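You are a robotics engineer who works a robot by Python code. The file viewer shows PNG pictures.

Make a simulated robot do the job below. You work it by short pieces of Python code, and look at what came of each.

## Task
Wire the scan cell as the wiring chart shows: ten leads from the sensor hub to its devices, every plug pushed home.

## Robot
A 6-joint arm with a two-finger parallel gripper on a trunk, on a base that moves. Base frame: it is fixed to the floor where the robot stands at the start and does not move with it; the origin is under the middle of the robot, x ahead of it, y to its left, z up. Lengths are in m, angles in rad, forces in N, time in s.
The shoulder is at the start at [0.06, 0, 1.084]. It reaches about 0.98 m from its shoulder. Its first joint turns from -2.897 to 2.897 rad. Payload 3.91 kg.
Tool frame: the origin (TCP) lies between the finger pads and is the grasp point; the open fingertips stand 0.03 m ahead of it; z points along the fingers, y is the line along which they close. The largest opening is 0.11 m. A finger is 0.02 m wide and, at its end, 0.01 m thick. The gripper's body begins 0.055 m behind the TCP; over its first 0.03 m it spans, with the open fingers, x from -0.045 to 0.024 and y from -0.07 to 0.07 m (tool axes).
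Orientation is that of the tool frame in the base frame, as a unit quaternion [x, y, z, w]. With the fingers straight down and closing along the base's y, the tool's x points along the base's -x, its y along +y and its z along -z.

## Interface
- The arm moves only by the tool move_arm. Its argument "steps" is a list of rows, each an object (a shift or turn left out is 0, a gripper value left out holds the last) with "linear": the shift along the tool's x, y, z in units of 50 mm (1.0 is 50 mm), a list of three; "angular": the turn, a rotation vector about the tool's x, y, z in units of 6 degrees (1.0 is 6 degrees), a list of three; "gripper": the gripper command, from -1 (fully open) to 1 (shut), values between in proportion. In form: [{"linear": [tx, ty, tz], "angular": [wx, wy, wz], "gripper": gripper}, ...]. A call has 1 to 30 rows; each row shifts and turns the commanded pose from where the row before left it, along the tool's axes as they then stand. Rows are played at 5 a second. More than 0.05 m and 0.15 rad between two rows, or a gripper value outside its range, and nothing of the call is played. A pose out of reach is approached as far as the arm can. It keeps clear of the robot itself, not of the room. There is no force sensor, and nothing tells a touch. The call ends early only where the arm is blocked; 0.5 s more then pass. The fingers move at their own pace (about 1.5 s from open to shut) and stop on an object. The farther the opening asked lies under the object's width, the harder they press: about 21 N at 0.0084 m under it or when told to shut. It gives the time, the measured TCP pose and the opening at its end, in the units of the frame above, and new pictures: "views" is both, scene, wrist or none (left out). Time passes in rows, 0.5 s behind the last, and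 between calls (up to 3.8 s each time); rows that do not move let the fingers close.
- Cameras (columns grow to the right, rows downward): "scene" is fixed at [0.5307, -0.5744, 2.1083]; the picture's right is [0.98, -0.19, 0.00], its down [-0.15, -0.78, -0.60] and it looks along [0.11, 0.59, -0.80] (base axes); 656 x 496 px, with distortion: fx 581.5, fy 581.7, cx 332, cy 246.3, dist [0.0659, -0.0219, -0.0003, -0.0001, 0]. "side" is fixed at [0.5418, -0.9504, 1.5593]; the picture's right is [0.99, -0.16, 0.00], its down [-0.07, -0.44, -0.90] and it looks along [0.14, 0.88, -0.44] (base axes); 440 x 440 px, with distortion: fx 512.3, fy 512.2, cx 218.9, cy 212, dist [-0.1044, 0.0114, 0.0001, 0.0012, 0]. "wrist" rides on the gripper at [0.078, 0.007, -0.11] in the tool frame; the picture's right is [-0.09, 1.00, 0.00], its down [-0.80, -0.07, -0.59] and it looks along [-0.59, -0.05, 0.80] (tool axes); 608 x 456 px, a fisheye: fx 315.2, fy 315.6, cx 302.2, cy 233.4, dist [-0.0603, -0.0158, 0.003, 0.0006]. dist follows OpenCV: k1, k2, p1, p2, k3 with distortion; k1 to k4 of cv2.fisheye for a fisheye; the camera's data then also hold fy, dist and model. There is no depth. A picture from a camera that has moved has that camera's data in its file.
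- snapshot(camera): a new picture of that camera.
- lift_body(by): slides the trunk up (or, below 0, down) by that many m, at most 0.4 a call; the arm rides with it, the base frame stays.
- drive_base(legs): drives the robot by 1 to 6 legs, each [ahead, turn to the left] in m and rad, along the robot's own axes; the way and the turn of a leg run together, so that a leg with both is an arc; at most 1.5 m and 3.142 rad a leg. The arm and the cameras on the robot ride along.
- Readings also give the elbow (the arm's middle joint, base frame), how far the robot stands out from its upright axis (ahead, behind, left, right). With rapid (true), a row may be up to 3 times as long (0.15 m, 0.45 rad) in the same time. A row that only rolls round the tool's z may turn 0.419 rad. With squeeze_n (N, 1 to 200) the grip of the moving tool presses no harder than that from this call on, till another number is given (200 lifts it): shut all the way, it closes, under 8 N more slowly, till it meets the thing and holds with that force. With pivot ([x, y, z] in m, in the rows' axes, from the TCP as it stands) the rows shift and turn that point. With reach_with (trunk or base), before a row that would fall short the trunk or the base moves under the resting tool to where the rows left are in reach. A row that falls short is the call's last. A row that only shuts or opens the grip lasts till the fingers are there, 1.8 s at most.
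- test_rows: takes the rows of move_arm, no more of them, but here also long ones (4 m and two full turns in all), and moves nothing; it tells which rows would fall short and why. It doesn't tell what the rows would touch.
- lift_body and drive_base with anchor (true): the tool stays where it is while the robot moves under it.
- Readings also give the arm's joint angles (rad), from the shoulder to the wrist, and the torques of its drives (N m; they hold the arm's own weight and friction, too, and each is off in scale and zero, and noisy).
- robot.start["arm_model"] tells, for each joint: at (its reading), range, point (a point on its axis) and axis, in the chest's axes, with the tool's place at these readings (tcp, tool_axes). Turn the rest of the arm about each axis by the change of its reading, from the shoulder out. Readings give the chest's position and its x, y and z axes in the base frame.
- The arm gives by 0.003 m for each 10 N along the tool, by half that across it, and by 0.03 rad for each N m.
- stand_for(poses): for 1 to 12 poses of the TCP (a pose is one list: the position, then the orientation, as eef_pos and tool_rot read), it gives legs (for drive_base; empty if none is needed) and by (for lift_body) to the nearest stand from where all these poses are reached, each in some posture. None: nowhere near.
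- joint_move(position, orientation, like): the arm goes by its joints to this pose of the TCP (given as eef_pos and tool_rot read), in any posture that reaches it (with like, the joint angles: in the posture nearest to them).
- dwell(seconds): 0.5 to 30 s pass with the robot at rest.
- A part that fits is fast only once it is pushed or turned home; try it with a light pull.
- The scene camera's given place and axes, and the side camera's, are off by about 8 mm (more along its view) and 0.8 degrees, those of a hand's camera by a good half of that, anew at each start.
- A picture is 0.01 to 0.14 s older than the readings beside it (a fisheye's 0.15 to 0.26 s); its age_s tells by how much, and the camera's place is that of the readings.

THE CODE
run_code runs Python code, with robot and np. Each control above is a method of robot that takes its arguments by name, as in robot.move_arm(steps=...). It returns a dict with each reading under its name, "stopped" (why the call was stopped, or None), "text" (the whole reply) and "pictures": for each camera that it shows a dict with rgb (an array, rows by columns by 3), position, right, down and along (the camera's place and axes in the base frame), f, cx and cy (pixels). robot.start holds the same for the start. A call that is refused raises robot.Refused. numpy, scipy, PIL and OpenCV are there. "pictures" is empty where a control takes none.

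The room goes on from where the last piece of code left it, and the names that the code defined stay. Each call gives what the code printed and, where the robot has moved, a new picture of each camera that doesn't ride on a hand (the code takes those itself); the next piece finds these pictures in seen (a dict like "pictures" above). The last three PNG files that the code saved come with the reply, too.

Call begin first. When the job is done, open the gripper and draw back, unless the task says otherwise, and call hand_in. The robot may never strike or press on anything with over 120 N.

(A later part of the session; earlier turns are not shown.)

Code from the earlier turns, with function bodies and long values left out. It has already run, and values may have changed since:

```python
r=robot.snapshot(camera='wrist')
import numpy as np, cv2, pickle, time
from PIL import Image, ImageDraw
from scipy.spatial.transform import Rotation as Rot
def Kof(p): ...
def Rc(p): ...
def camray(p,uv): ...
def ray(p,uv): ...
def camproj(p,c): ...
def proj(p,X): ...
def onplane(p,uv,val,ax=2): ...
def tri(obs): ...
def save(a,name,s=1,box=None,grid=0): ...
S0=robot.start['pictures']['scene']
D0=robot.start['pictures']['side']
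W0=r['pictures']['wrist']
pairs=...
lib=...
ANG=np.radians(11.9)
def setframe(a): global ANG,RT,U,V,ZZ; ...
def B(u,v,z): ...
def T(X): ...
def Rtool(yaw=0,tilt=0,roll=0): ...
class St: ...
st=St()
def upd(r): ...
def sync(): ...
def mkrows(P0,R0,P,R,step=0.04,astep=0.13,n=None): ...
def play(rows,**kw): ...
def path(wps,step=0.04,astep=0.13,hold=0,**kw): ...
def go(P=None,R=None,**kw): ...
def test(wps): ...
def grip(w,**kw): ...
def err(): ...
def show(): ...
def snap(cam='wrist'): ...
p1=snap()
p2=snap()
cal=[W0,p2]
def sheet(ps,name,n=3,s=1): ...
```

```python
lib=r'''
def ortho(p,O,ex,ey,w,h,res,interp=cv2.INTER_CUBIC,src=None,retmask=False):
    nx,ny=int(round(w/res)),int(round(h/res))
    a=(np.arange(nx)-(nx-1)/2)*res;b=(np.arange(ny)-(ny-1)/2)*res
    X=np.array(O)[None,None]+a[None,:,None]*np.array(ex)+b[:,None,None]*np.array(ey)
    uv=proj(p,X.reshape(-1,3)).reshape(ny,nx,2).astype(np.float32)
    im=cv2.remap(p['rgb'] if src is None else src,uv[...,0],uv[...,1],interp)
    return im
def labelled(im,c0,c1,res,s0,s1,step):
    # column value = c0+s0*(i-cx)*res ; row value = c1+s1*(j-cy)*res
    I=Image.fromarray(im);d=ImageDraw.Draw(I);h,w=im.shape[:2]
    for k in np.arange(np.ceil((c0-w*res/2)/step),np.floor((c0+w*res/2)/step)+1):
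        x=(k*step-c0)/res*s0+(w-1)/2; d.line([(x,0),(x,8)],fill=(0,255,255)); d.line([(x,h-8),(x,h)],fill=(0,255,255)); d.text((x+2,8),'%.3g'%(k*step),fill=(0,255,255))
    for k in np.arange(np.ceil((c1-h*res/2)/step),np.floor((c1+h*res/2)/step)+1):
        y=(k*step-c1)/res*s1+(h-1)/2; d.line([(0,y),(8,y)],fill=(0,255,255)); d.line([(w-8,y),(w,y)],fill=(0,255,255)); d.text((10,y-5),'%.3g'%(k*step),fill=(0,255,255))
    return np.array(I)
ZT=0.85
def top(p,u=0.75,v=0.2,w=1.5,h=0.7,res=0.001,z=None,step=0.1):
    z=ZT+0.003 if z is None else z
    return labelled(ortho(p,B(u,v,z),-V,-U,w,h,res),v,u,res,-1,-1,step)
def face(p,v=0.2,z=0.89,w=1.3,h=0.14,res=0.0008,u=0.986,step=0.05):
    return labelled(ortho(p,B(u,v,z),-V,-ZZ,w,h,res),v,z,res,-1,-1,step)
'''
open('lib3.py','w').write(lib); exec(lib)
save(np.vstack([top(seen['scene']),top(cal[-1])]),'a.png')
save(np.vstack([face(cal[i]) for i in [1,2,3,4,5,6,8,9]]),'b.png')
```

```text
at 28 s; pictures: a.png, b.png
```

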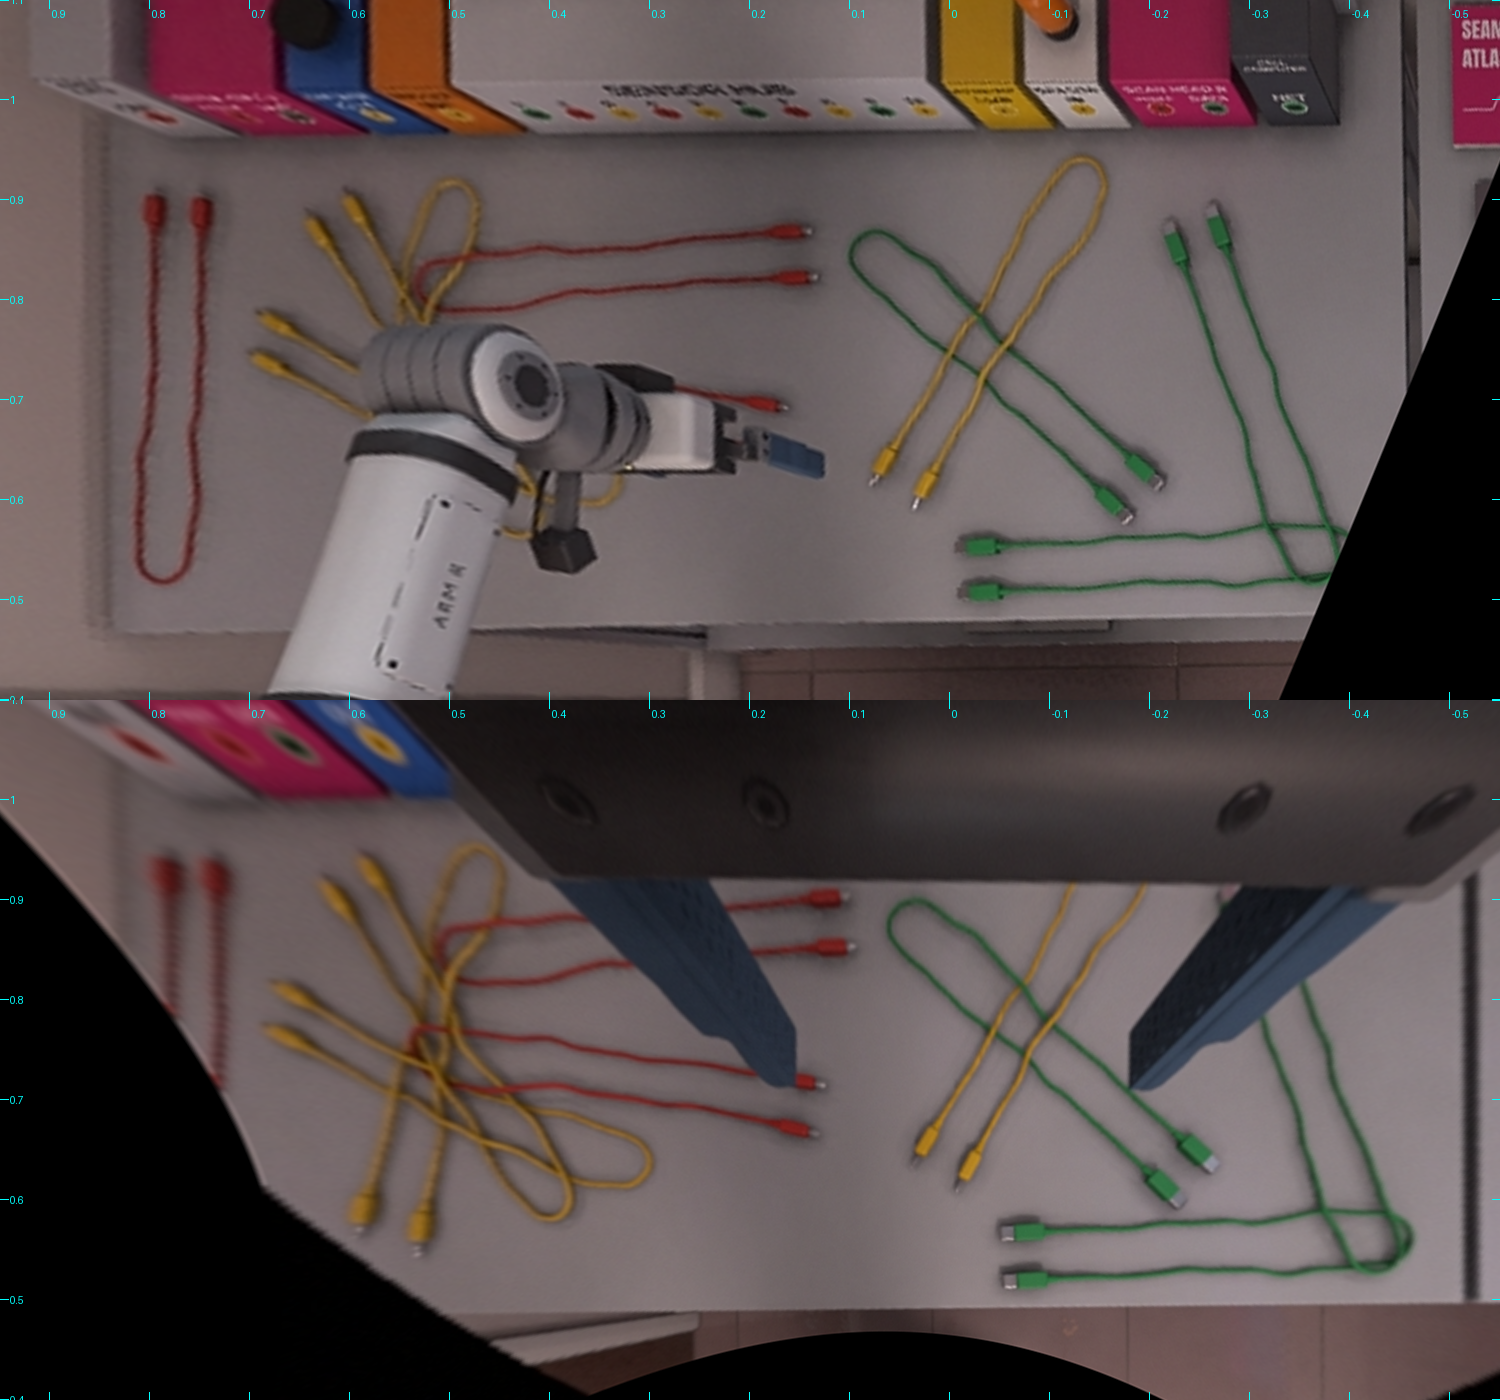

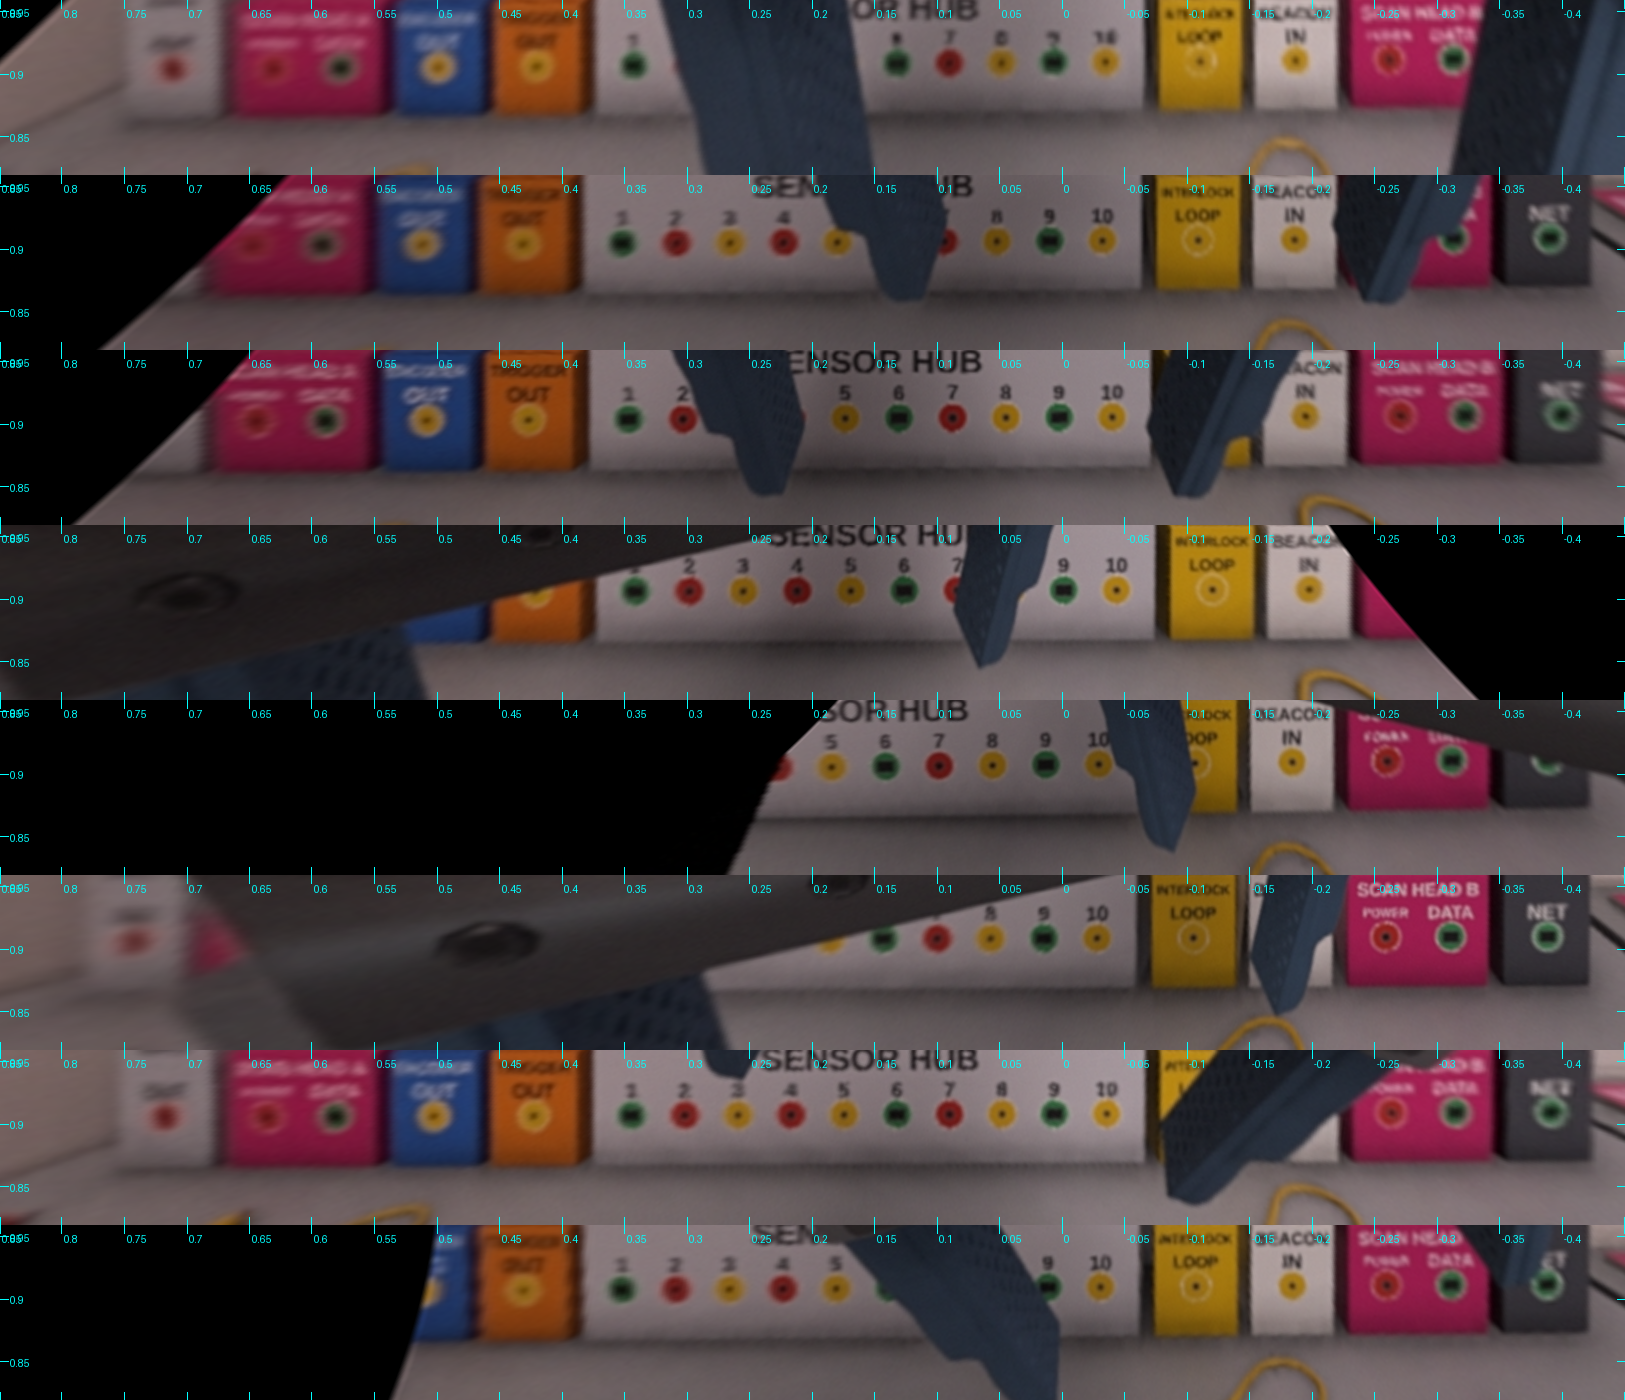

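```python
lib=r'''
from scipy.optimize import least_squares
from scipy.sparse import lil_matrix
H_,W_=456,608
yy,xx=np.mgrid[:H_,:W_]
MOPEN=np.zeros((H_,W_),np.uint8); MOPEN[np.hypot(xx-302.2,yy-233.4)<300]=255
cv2.fillPoly(MOPEN,[np.array([(30,456),(55,370),(75,320),(85,275),(105,265),(130,225),(172,178),(198,178),(204,212),(182,272),(300,270),(432,258),(405,200),(408,160),(436,160),(470,195),(515,245),(545,310),(575,400),(560,456)],np.int32)],0)
def omask(p,O,ex,ey,w,h,res,M=None):
    return ortho(p,O,ex,ey,w,h,res,cv2.INTER_NEAREST,src=MOPEN if M is None else M)
def ncc_align(ref,img):
    r=cv2.matchTemplate(img,ref,cv2.TM_CCOEFF_NORMED)
    _,mx,_,(x,y)=cv2.minMaxLoc(r)
    if x in(0,r.shape[1]-1) or y in (0,r.shape[0]-1): return None
    A=r[y-1:y+2,x-1:x+2].astype(float)
    g=np.array([A[1,2]-A[1,0],A[2,1]-A[0,1]])/2
    Hs=np.array([[A[1,2]-2*A[1,1]+A[1,0],(A[2,2]-A[2,0]-A[0,2]+A[0,0])/4],[0,A[2,1]-2*A[1,1]+A[0,1]]]);Hs[1,0]=Hs[0,1]
    try: d=-np.linalg.solve(Hs,g)
    except: return None
    if np.abs(d).max()>1.5: return None
    return np.array([x,y])+d-(np.array(r.shape[::-1])-1)/2,mx
'''
open('lib4.py','w').write(lib); exec(lib)
def feats(pics,pts,search=0.02,size=0.036,res=0.0006,maxd=0.6):
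    obs=[]
    for j,(X,ex,ey) in enumerate(pts):
        n=np.cross(ex,ey); c=[]
        for i,p in enumerate(pics):
            d=X-p['position'];D=np.linalg.norm(d)
            if d@p['along']/D<0.55 or D>maxd or abs(d@n)/D<0.45: continue
            if omask(p,X,ex,ey,size+search*.7,size+search*.7,0.002).min()==0: continue
            c.append((D/abs(d@n/D),i))
        if len(c)<3: continue
        c.sort(); ref=ortho(pics[c[0][1]],X,ex,ey,size,size,res)
        o=[]
        for _,i in c:
            a=ncc_align(ref,ortho(pics[i],X,ex,ey,size+2*round(search/res)*res,size+2*round(search/res)*res,res))
            if a is None or a[1]<0.8: continue
            o.append((i,j,proj(pics[i],X+a[0][0]*res*ex+a[0][1]*res*ey)))
        if len(o)>=3: obs+=o
    return obs
pts=[]
sv=[0.72,0.64,0.585,0.505,0.425,0.347,0.304,0.261,0.218,0.175,0.132,0.089,0.046,0.003,-0.04,-0.115,-0.19,-0.265,-0.317,-0.395]
for v in sv: pts.append((B(1.0,v,0.898),-V,-ZZ))
for v in [0.22,0.17,0.12,0.08,-0.115,-0.19,-0.28]: pts.append((B(1.0,v,0.935),-V,-ZZ))
for u,v in [(0.89,0.115),(0.845,0.11),(0.71,0.135),(0.665,0.145),(0.655,0.025),(0.63,-0.02),(0.645,-0.245),(0.61,-0.21),(0.565,-0.07),(0.52,-0.07),(0.885,0.04),(0.80,-0.065),(0.77,-0.09),(0.76,-0.04),(0.74,-0.07),(0.96,-0.17),(0.88,-0.265),(0.90,-0.31),(0.58,-0.37),(0.55,-0.43),(0.64,0.31),(0.59,0.39),(0.86,0.49)]:
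    pts.append((B(u,v,0.865),-V,-U))
obs=feats(cal,pts); print(len(obs))
def bundle(pics,obs,pts,sp=0.0007,sr=0.002,key='cam'):
    js=sorted(set(o[1] for o in obs)); jm={j:k for k,j in enumerate(js)}; n=len(pics)
    I=np.array([o[0] for o in obs]);J=np.array([jm[o[1]] for o in obs]);UV=np.array([o[2] for o in obs])
    P=np.array([p['P'] if key!='cmd' else p['cP'] for p in pics]);R=np.array([p['R'] if key!='cmd' else p['cR'] for p in pics])
    if key=='cam':
        R=np.array([(p.get('Rc0',Rc(p)))@RN.T for p in pics]);P=np.array([p.get('pos0',p['position'])-r@TN for p,r in zip(pics,R)])
    def unpack(x):
        he=x[:6];d=x[6:6+6*n].reshape(n,6);X=x[6+6*n:].reshape(-1,3)
        Rt=Rot.from_rotvec(d[:,3:]).as_matrix()@R;Pt=P+d[:,:3]
        return he,d,X,Pt+Rt@(TN+he[:3]),Rt@(Rot.from_rotvec(he[3:]).as_matrix()@RN)
    def f(x):
        he,d,X,C,RC=unpack(x)
        c=np.einsum('nji,nj->ni',RC[I],X[J]-C[I])
        return np.r_[((camproj(pics[0],c)-UV)/0.25).ravel(),(d/np.r_[[sp]*3,[sr]*3]).ravel(),he/np.r_[[0.004]*3,[0.008]*3]]
    x0=np.r_[np.zeros(6+6*n),np.array([pts[j][0] for j in js]).ravel()]
    s=least_squares(f,x0,loss='soft_l1',x_scale=0.001)
    he,d,X,C,RC=unpack(s.x); e=s.fun[:2*len(obs)]*0.25
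    cov=np.linalg.inv(s.jac.T@s.jac)
    print(key,'he',(he[:3]*1000).round(2),np.degrees(he[3:]).round(3),'sd',(np.sqrt(np.diag(cov))[:3]*1000).round(2),'px med',np.median(np.abs(e)).round(3),'pose rms',(d[:,:3].std(0)*1000).round(2),np.degrees(d[:,3:].std(0)).round(3))
    return he,d,{j:X[k] for j,k in jm.items()},C,RC
TN=np.array([0.0783,0.0068,-0.110]); RN=Rot.from_matrix([p['R'].T@Rc(p) for p in cal]).mean().as_matrix()
for key in ['cmd','meas','cam']:
    he,d,X,C,RC=bundle(cal,obs,pts,key=key)
for j in X: print(j,T(X[j]))
```

```text
147
cmd he [-4.42  0.46  2.4 ] [-0.044  0.11  -0.351] sd [0.91 0.6  1.41] px med 0.08 pose rms [0.98 0.9  1.81] [0.083 0.093 0.15 ]
meas he [-3.66 -0.59  2.58] [-0.006  0.107 -0.436] sd [0.82 0.56 1.46] px med 0.081 pose rms [0.52 0.41 0.76] [0.063 0.037 0.061]
cam he [-4.4  -0.06  2.61] [ 0.004  0.183 -0.5  ] sd [0.94 0.61 1.51] px med 0.075 pose rms [0.59 0.65 0.5 ] [0.062 0.047 0.081]
7 [0.9668 0.2488 0.9139]
8 [0.9718 0.2108 0.9114]
9 [0.9719 0.1711 0.9117]
10 [0.9699 0.1284 0.9196]
11 [0.9704 0.09   0.9195]
12 [0.9713 0.0515 0.9193]
13 [ 0.9726 -0.0032  0.9175]
14 [ 0.9728 -0.0261  0.919 ]
15 [ 0.9747 -0.1162  0.9159]
22 [0.9694 0.1178 0.953 ]
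23 [0.97   0.0821 0.9529]
27 [0.876 0.113 0.885]
28 [0.8353 0.1081 0.8847]
29 [0.7011 0.1229 0.884 ]
30 [0.659  0.1382 0.8834]
31 [0.6511 0.0268 0.887 ]
32 [ 0.6284 -0.0215  0.8869]
33 [ 0.6517 -0.2273  0.8913]
34 [ 0.6079 -0.1977  0.8898]
35 [ 0.5697 -0.0605  0.8865]
37 [0.8748 0.0465 0.8799]
38 [ 0.7943 -0.0659  0.8827]
39 [ 0.766  -0.0887  0.8833]
40 [ 0.7592 -0.0313  0.8832]
41 [ 0.736  -0.076   0.8821]
42 [ 0.9458 -0.1633  0.8797]
43 [ 0.8666 -0.2549  0.8854]
44 [ 0.8845 -0.2955  0.8867]
45 [ 0.574  -0.3607  0.8811]
47 [0.6432 0.2962 0.8802]
at 28 s; pictures: none, as the robot has not moved
```

```python
def fixcam(p,he):
    if 'pos0' not in p: p['pos0']=np.array(p['position']);p['Rc0']=Rc(p)
    Ra=p['Rc0']@RN.T;Pa=p['pos0']-Ra@TN
    Rm=Rot.from_matrix([Ra,p['R']]).mean().as_matrix();Pm=(Pa+p['P'])/2
    p['Pm'],p['Rm']=Pm,Rm
    setcam(p,Pm+Rm@(TN+he[:3]),Rm@Rot.from_rotvec(he[3:]).as_matrix()@RN)
def setcam(p,C,R):
    p['position']=C;p['right'],p['down'],p['along']=R.T
HE=he
for p in cal: fixcam(p,HE)
ZT=0.877
save(np.vstack([face(cal[i],u=0.971,z=0.92) for i in [1,2,3,4,5,6,8,9]]),'b.png')
mean=np.median([p['rgb'] for p in cal],axis=0).astype(np.uint8)
save((255*(mean/255.)**0.6).astype(np.uint8),'a.png',3,(80,140,540,330),20)
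```

```text
at 28 s; pictures: b.png, a.png
```

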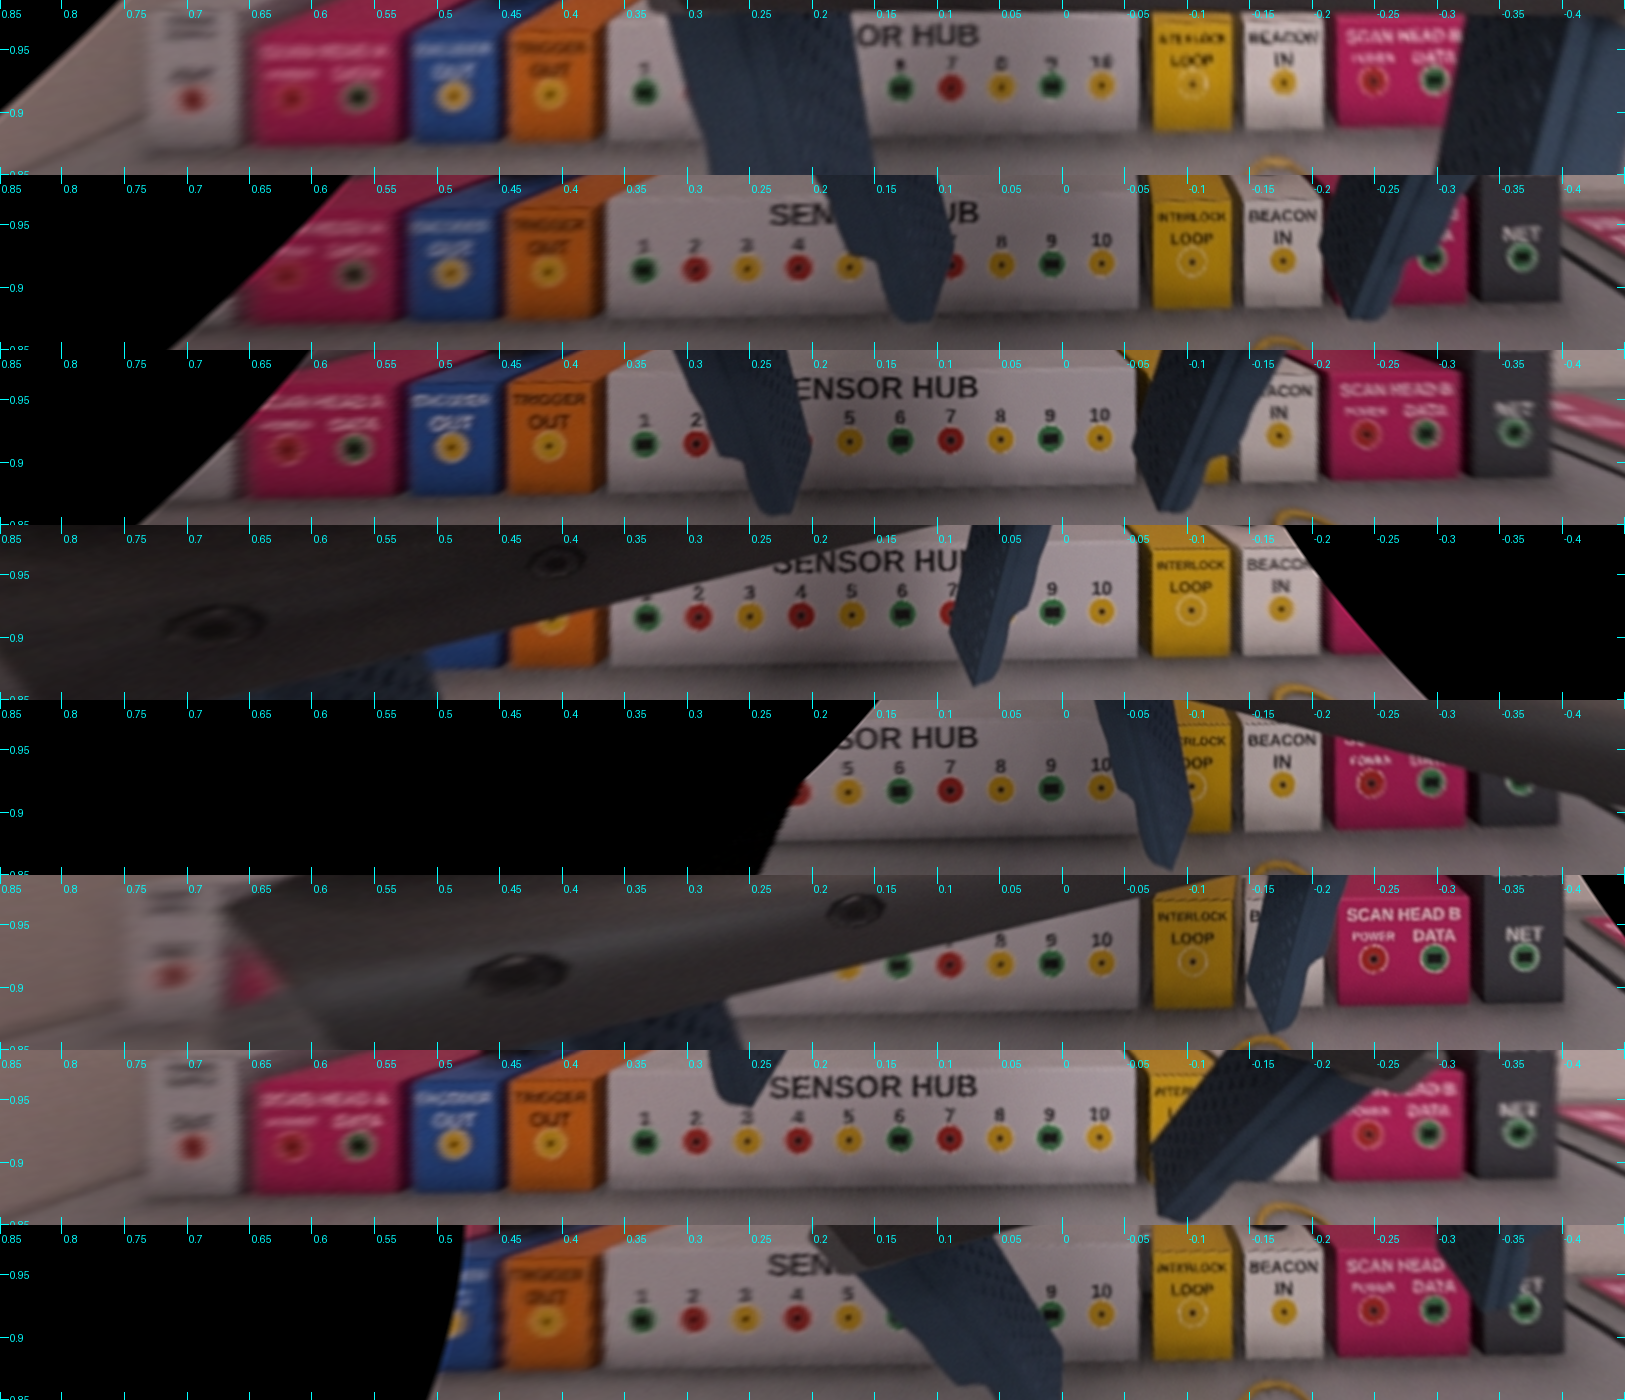

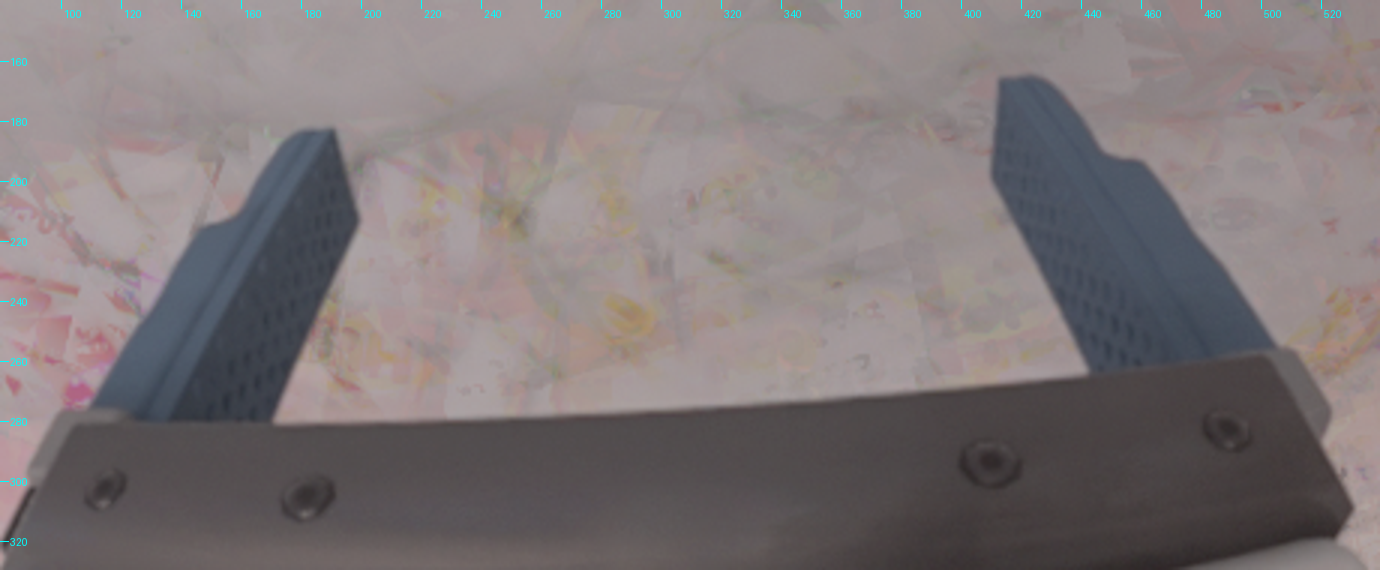

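```python
svs=[0.695,0.616,0.564,0.487,0.410,0.334,0.293,0.252,0.211,0.170,0.130,0.090,0.050,0.009,-0.031,-0.104,-0.177,-0.248,-0.297,-0.368]
pts2=[]
for v in svs: pts2.append((B(0.972-0.013*v,v,0.918),-V,-ZZ))
for v in [0.22,0.17,0.12,0.08,-0.104,-0.177,-0.28]: pts2.append((B(0.972-0.013*v,v,0.955),-V,-ZZ))
for j in X:
    if j>=27: pts2.append((X[j],-V,-U))
obs=feats(cal,pts2,search=0.008,size=0.03); print(len(obs))
for key in ['cmd','meas','cam']:
    he,d,X2,C,RC=bundle(cal,obs,pts2,key=key)
for j in X2: print(j,T(X2[j]))
def toolcam(he):
    p=dict(cal[0]); setcam(p,TN+he[:3],Rot.from_rotvec(he[3:]).as_matrix()@RN); return p
tc=toolcam(he)
fc=np.array([(190.3,182.3),(198.7,212.5),(412.5,165.3),(410,199)])
print(onplane(tc,fc[:2],-0.055,1),onplane(tc,fc[2:],0.055,1))
print(onplane(tc,fc,0.03,2))
```

```text
195
cmd he [-4.52  0.72  2.22] [-0.057  0.148 -0.296] sd [0.85 0.6  1.41] px med 0.065 pose rms [0.98 0.97 1.63] [0.1   0.115 0.161]
meas he [-4.   -0.41  2.25] [-0.009  0.152 -0.402] sd [0.8  0.54 1.43] px med 0.065 pose rms [0.63 0.49 0.76] [0.049 0.046 0.075]
cam he [-4.5   0.15  2.4 ] [-0.007  0.212 -0.423] sd [0.87 0.64 1.5 ] px med 0.063 pose rms [0.68 0.64 0.57] [0.066 0.063 0.098]
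5 [0.965  0.3313 0.9201]
6 [0.9653 0.2905 0.9189]
7 [0.9677 0.2518 0.9189]
8 [0.9687 0.211  0.9187]
9 [0.9714 0.1706 0.9175]
10 [0.9704 0.1297 0.9182]
11 [0.9709 0.0898 0.9181]
12 [0.9718 0.0498 0.9178]
13 [0.9728 0.0088 0.9175]
14 [ 0.9735 -0.0316  0.9173]
15 [ 0.9748 -0.1045  0.9169]
16 [ 0.9773 -0.1786  0.9154]
17 [ 0.979  -0.2503  0.9152]
18 [ 0.9807 -0.3005  0.9145]
19 [ 0.9825 -0.3736  0.9138]
21 [0.971  0.1701 0.9546]
22 [0.9697 0.1197 0.9556]
23 [0.9706 0.0798 0.9552]
24 [ 0.9752 -0.1043  0.9545]
27 [0.876  0.1127 0.8854]
28 [0.8351 0.108  0.8854]
29 [0.7016 0.1233 0.8845]
30 [0.659  0.1387 0.8837]
31 [0.6523 0.0264 0.8865]
32 [ 0.6293 -0.0209  0.8872]
33 [ 0.6505 -0.2265  0.8902]
34 [ 0.6072 -0.197   0.8887]
35 [ 0.5696 -0.0593  0.8868]
36 [0.8751 0.0463 0.8797]
37 [ 0.7941 -0.0654  0.8827]
38 [ 0.7652 -0.0876  0.8834]
39 [ 0.7593 -0.031   0.8831]
40 [ 0.7335 -0.0769  0.8828]
41 [ 0.9459 -0.1635  0.8791]
42 [ 0.8651 -0.2555  0.8863]
43 [ 0.883  -0.296   0.8876]
44 [ 0.5738 -0.3617  0.88  ]
45 [0.6427 0.2961 0.8818]
[[ 0.0109 -0.055   0.0283]
 [-0.0073 -0.055   0.0282]] [[ 0.0128  0.055   0.0252]
 [-0.0055  0.055   0.0242]]
[[ 0.0101 -0.0558  0.03  ]
 [-0.0084 -0.0558  0.03  ]
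 [ 0.0106  0.0567  0.03  ]
 [-0.009   0.0571  0.03  ]]
at 28 s; pictures: none, as the robot has not moved
```

```python
HE=he
setframe(np.radians(12.7))
for p in cal: fixcam(p,HE)
go(B(0.50,0.25,1.2),Rtool(90,10),hold=2); pa=snap(); fixcam(pa,HE)
go(B(0.45,-0.15,1.2),Rtool(-90,10),hold=2); pb=snap(); fixcam(pb,HE)
go(B(0.6,0.0,1.17),Rtool(0,0),hold=2)
sheet([pa,pb],'a.png',2,1.5)
save(np.vstack([top(cal[-1],u=0.7),top(pa,u=0.7)]),'b.png')
```

```text
at 40 s; pictures: scene, side, a.png, b.png
```

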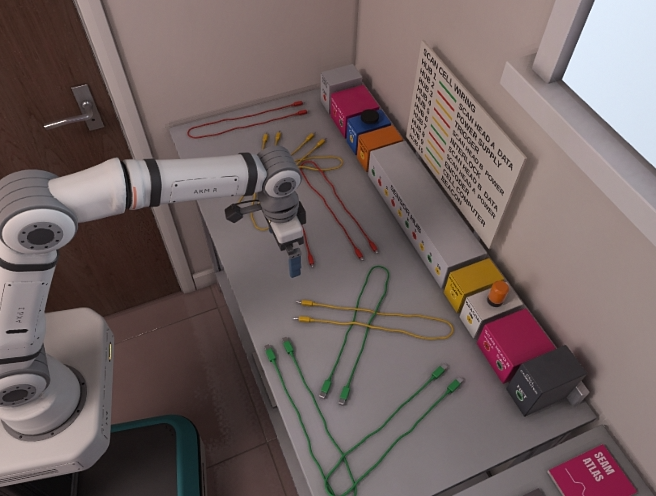

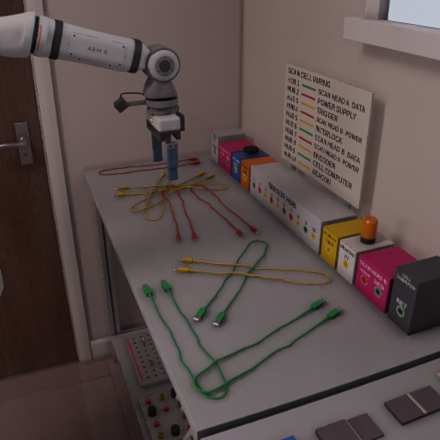

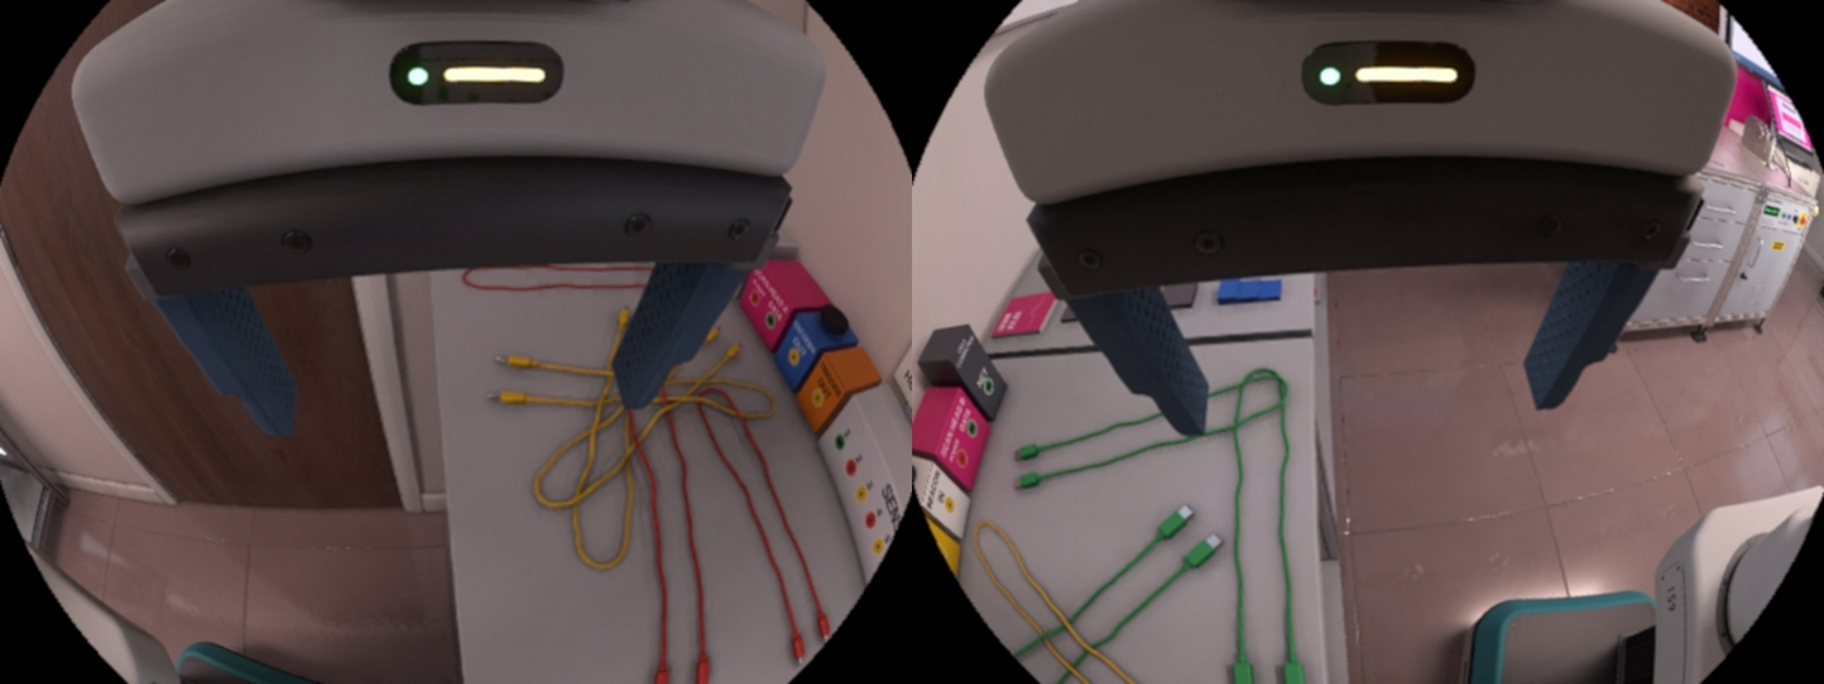

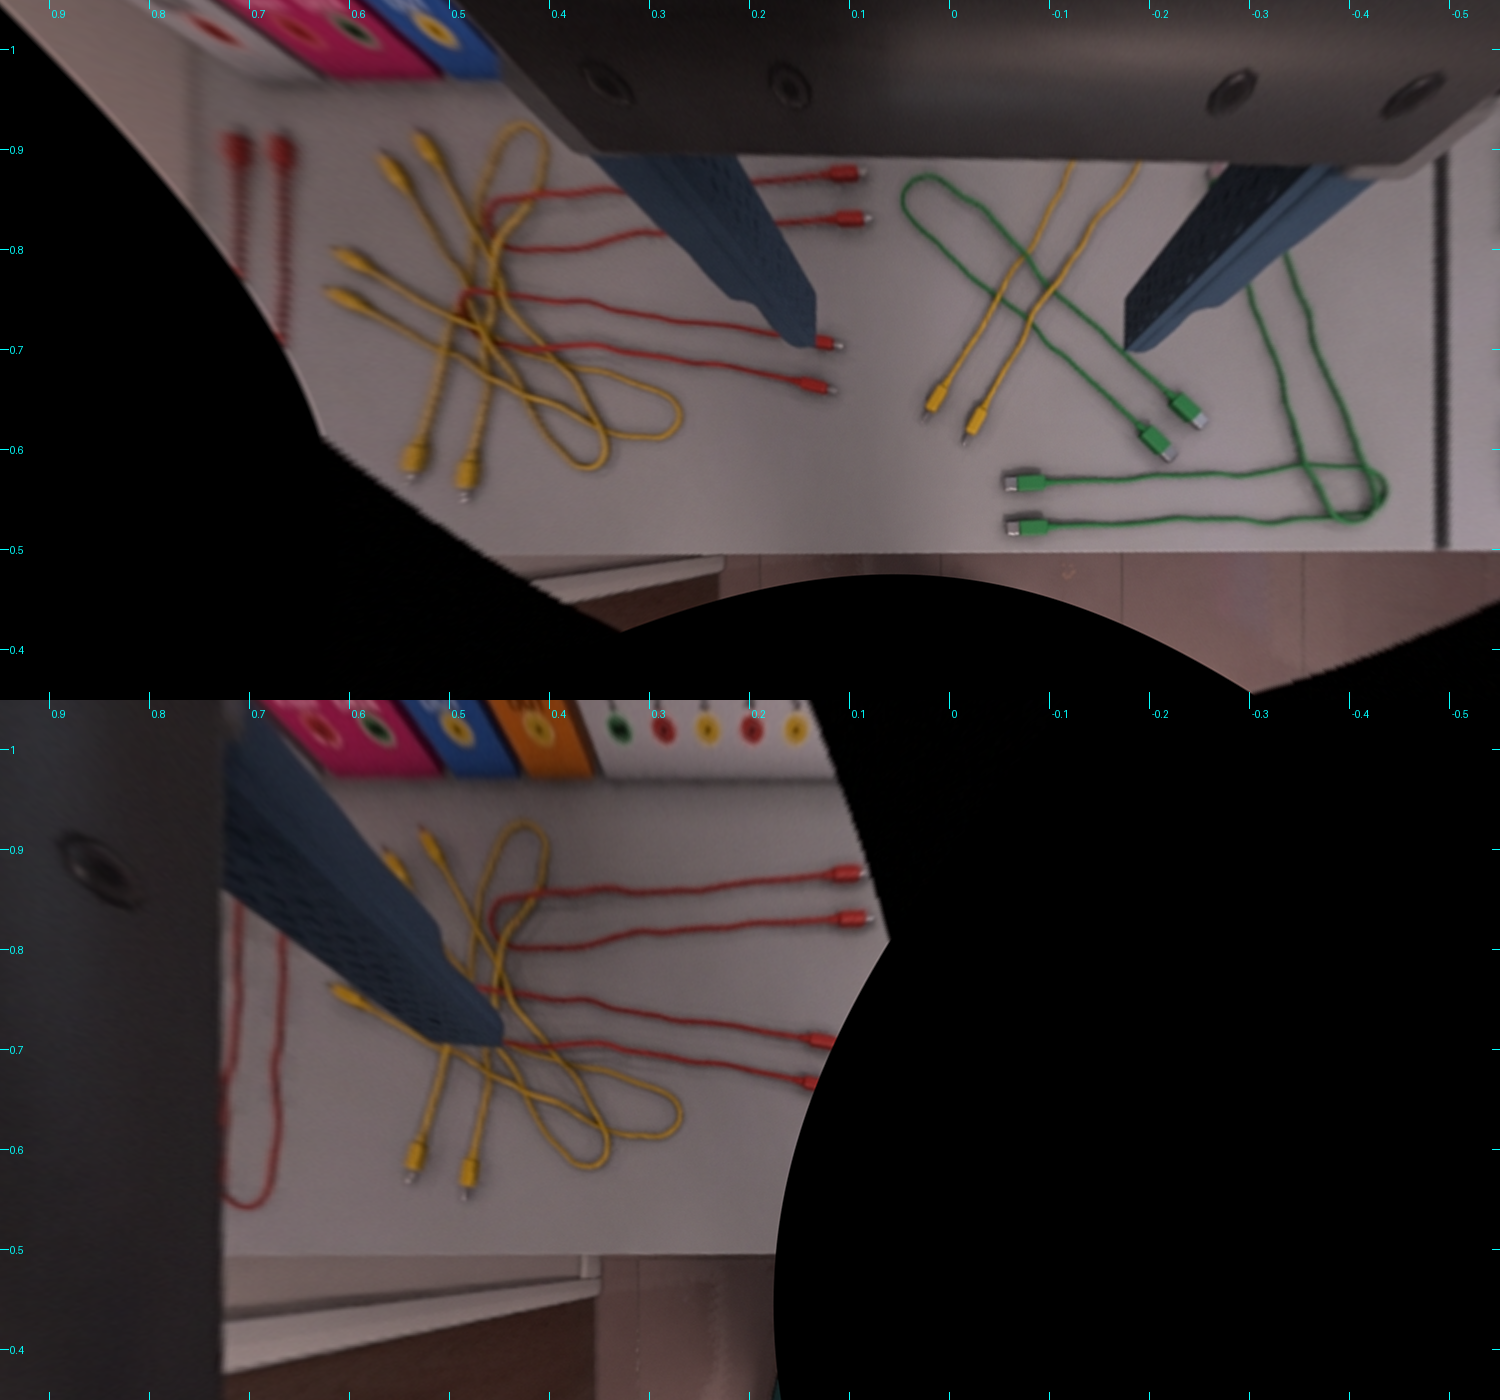

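```python
def unrot(x,y,s=1,x0=0,y0=0): return np.array([607-((x-x0+.5)/s-.5),455-((y-y0+.5)/s-.5)])
print(T(onplane(pa,[unrot(250,505,1.5),unrot(400,510,1.5),unrot(430,510,1.5)],0.0)))
def base():
    x,y,h=st.r['robot x, y, heading']; c=np.array(st.r['chest position']); a=np.array(st.r['chest axes'])
    return T(c),np.degrees(np.arctan2(a[0][1],a[0][0])-ANG),T([x,y,0])[:2],np.degrees(h-ANG)
r=upd(robot.drive_base(legs=[[0.10,0],[0,np.radians(102.7)]],anchor=True)); print(r['text']); print(base()); show()
```

```text
[[-0.1367  0.778   0.    ]
 [ 0.3559  0.7644  0.    ]
 [ 0.4456  0.7595  0.    ]]
time: 57.6
eef_pos: [0.5879, 0.124, 1.1705]
tool_rot: [-0.105, 0.994, 0.001, -0.002]
finger_gap: 0.1099
joint angles: [1.642, 0.227, 0.0, 1.688, 0.0, 1.229, -0.082]
joint torques: [0.04, -13.85, -0.26, -8.01, 0.11, 0.05, -0.03]
elbow: [0.2308, 0.0785, 1.4628]
trunk travel left (down, up): [-0.509, 0.101]
robot x, y, heading: [0.1183, 0.0021, 1.773]
stands out: [0.26, 0.26, 0.263, 0.532]
chest position: [0.1173, 0.0026, 1.0822]
chest axes: [[-0.1998, 0.9798, 0.0002], [-0.9798, -0.1998, 0.0001], [0.0002, -0.0002, 1.0]]
(array([ 0.115 , -0.0233,  1.0822]), np.float64(88.82568397772802), array([ 0.1159, -0.024 ]), np.float64(88.88541707669495))
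t 57.6 TCP(T) [ 0.6008 -0.0083  1.1705] err mm [ 0.8 -8.3  0.5] deg [ 0.14  0.22 -0.64] gap 0.1099 q [ 1.642  0.227  0.     1.688  0.     1.229 -0.082] tq [  0.04 -13.85  -0.26  -8.01   0.11   0.05  -0.03]
at 58 s; pictures: scene, side
```

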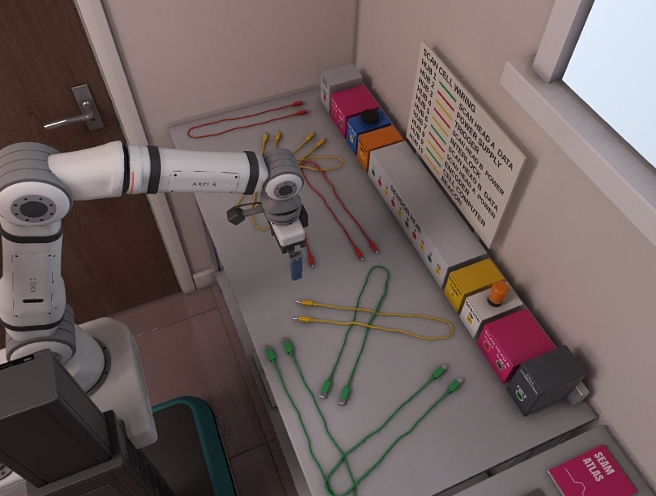

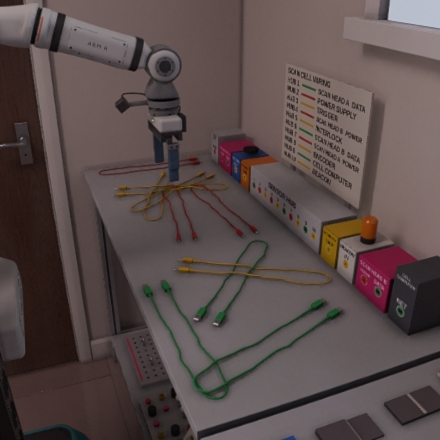

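```python
r=upd(robot.drive_base(legs=[[-0.27,0],[0,np.radians(-16.8)]])); print(base())
r=upd(robot.drive_base(legs=[[0.42,np.radians(18)]])); print(base()); print(r['text']); sync()
```

```text
(array([ 0.1131, -0.2896,  1.0837]), np.float64(72.60202352350653), array([ 0.1103, -0.2922]), np.float64(72.67071147449266))
(array([0.1806, 0.132 , 1.0845]), np.float64(90.52608500221855), array([0.1781, 0.1301]), np.float64(90.48969890306127))
time: 64.3
eef_pos: [0.6143, 0.3053, 1.1706]
tool_rot: [-0.121, 0.993, 0.0, -0.002]
finger_gap: 0.1099
joint angles: [1.642, 0.227, 0.0, 1.689, 0.0, 1.229, -0.082]
joint torques: [0.32, -13.87, -0.15, -8.21, 0.17, 0.1, -0.05]
elbow: [0.26, 0.2479, 1.4649]
trunk travel left (down, up): [-0.509, 0.101]
robot x, y, heading: [0.1451, 0.1661, 1.801]
stands out: [0.26, 0.26, 0.263, 0.531]
chest position: [0.1472, 0.1685, 1.0845]
chest axes: [[-0.2288, 0.9735, 0.0002], [-0.9735, -0.2288, -0.0001], [0.0, -0.0002, 1.0]]
at 64 s; pictures: scene, side
```

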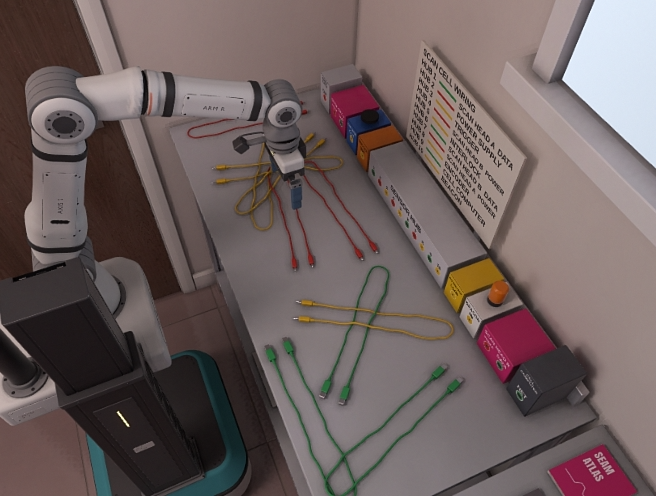

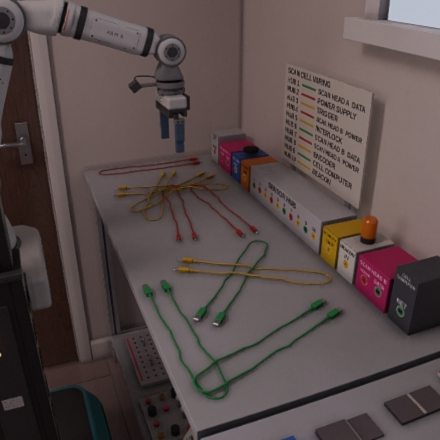

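```python
def tipgo(u,v,z,yaw=0,tilt=0,roll=0,**kw):
    R=Rtool(yaw,tilt,roll); return go(B(u,v,z)-R[:,2]*0.03,R,**kw)
def look():
    p=snap(); fixcam(p,HE); return p
close=[]
for a in [(0.88,0.14,0.99,0,35,0),(0.935,0.12,0.925,0,40,0),(0.935,0.20,0.925,0,25,0),(0.935,0.30,0.925,0,40,0),(0.92,0.40,0.93,25,35,0),(0.90,0.25,0.93,-30,35,0),(0.90,0.10,0.94,30,35,0),(0.935,0.0,0.925,0,40,0),(0.91,-0.10,0.93,-25,35,0)]:
    ok=tipgo(*a,hold=2)
    if not ok: break
    show(); close.append(look())
sheet(close,'a.png')
save(np.vstack([face(p,v=T(p['P'])[1],w=0.25,h=0.06,res=0.00016,u=0.972,z=0.92,step=0.01) for p in [close[1],close[3],close[7]]]),'b.png')
```

```text
t 66.4 TCP(T) [0.8631 0.1386 1.0146] err mm [ 0.3 -1.4  0. ] deg [-0.17  0.23  0.13] gap 0.1099 q [ 1.674  0.606  0.     1.655  0.19   0.281 -0.264] tq [ -0.17 -21.12  -0.24  -7.29   0.2   -0.64  -0.04]
t 67.5 TCP(T) [0.9147 0.1195 0.9477] err mm [-1.1 -0.5 -0.3] deg [ 0.14 -0.17  0.31] gap 0.1099 q [ 1.702  0.803  0.     1.532  0.63   0.136 -0.721] tq [ -0.05 -23.86  -0.32  -6.93   0.21  -0.56  -0.05]
t 68.9 TCP(T) [0.9231 0.2011 0.9522] err mm [0.8 1.1 0. ] deg [-0.09 -0.1  -0.13] gap 0.1099 q [ 1.567  0.864  0.     1.306 -0.016  0.532  0.026] tq [  0.42 -25.17  -0.22  -7.43   0.15  -0.49  -0.05]
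t 70.0 TCP(T) [0.9157 0.2964 0.9502] err mm [-0.  -3.6  2.2] deg [-0.12  0.01 -0.28] gap 0.1099 q [ 1.407  0.815  0.     1.504 -0.716  0.176  0.843] tq [  0.41 -23.53  -0.19  -7.37   0.04  -0.5   -0.03]
t 71.4 TCP(T) [0.9038 0.3924 0.9513] err mm [-0.6 -0.3 -3.3] deg [ 0.29 -0.04  0.2 ] gap 0.1099 q [ 1.342  0.841  0.     1.408  0.389  0.311 -0.538] tq [  0.22 -24.86  -0.23  -7.27   0.25  -0.42  -0.04]
t 73.4 TCP(T) [0.8847 0.2568 0.9549] err mm [-0.4 -1.8  0.3] deg [ 0.2   0.08 -0.02] gap 0.1099 q [ 1.381  0.796  0.     1.491 -0.84   0.529  1.395] tq [ -0.59 -23.15  -0.15  -7.45  -0.31   0.01  -0.06]
t 76.0 TCP(T) [0.8841 0.0899 0.9649] err mm [-1.  -1.5  0.3] deg [-0.03 -0.12 -0.04] gap 0.1099 q [ 1.841  0.796  0.     1.457  0.82   0.586 -1.412] tq [ -0.42 -24.29  -0.3   -6.97   0.4   -0.11   0.04]
t 77.4 TCP(T) [ 0.9118 -0.0032  0.9487] err mm [-3.9 -3.2  0.7] deg [-0.03 -0.11 -0.24] gap 0.1099 q [ 1.894  0.853  0.     1.428  0.831  0.269 -1.054] tq [ -0.46 -24.81  -0.13  -7.22   0.2   -0.39  -0.07]
t 78.8 TCP(T) [ 0.8928 -0.0951  0.952 ] err mm [-1.6 -2.4 -2.6] deg [-0.04  0.16 -0.  ] gap 0.1099 q [ 1.951  0.876  0.     1.332 -0.122  0.328  0.169] tq [ -0.29 -25.08  -0.14  -7.53  -0.03  -0.65   0.03]
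at 79 s; pictures: scene, side, a.png, b.png
```

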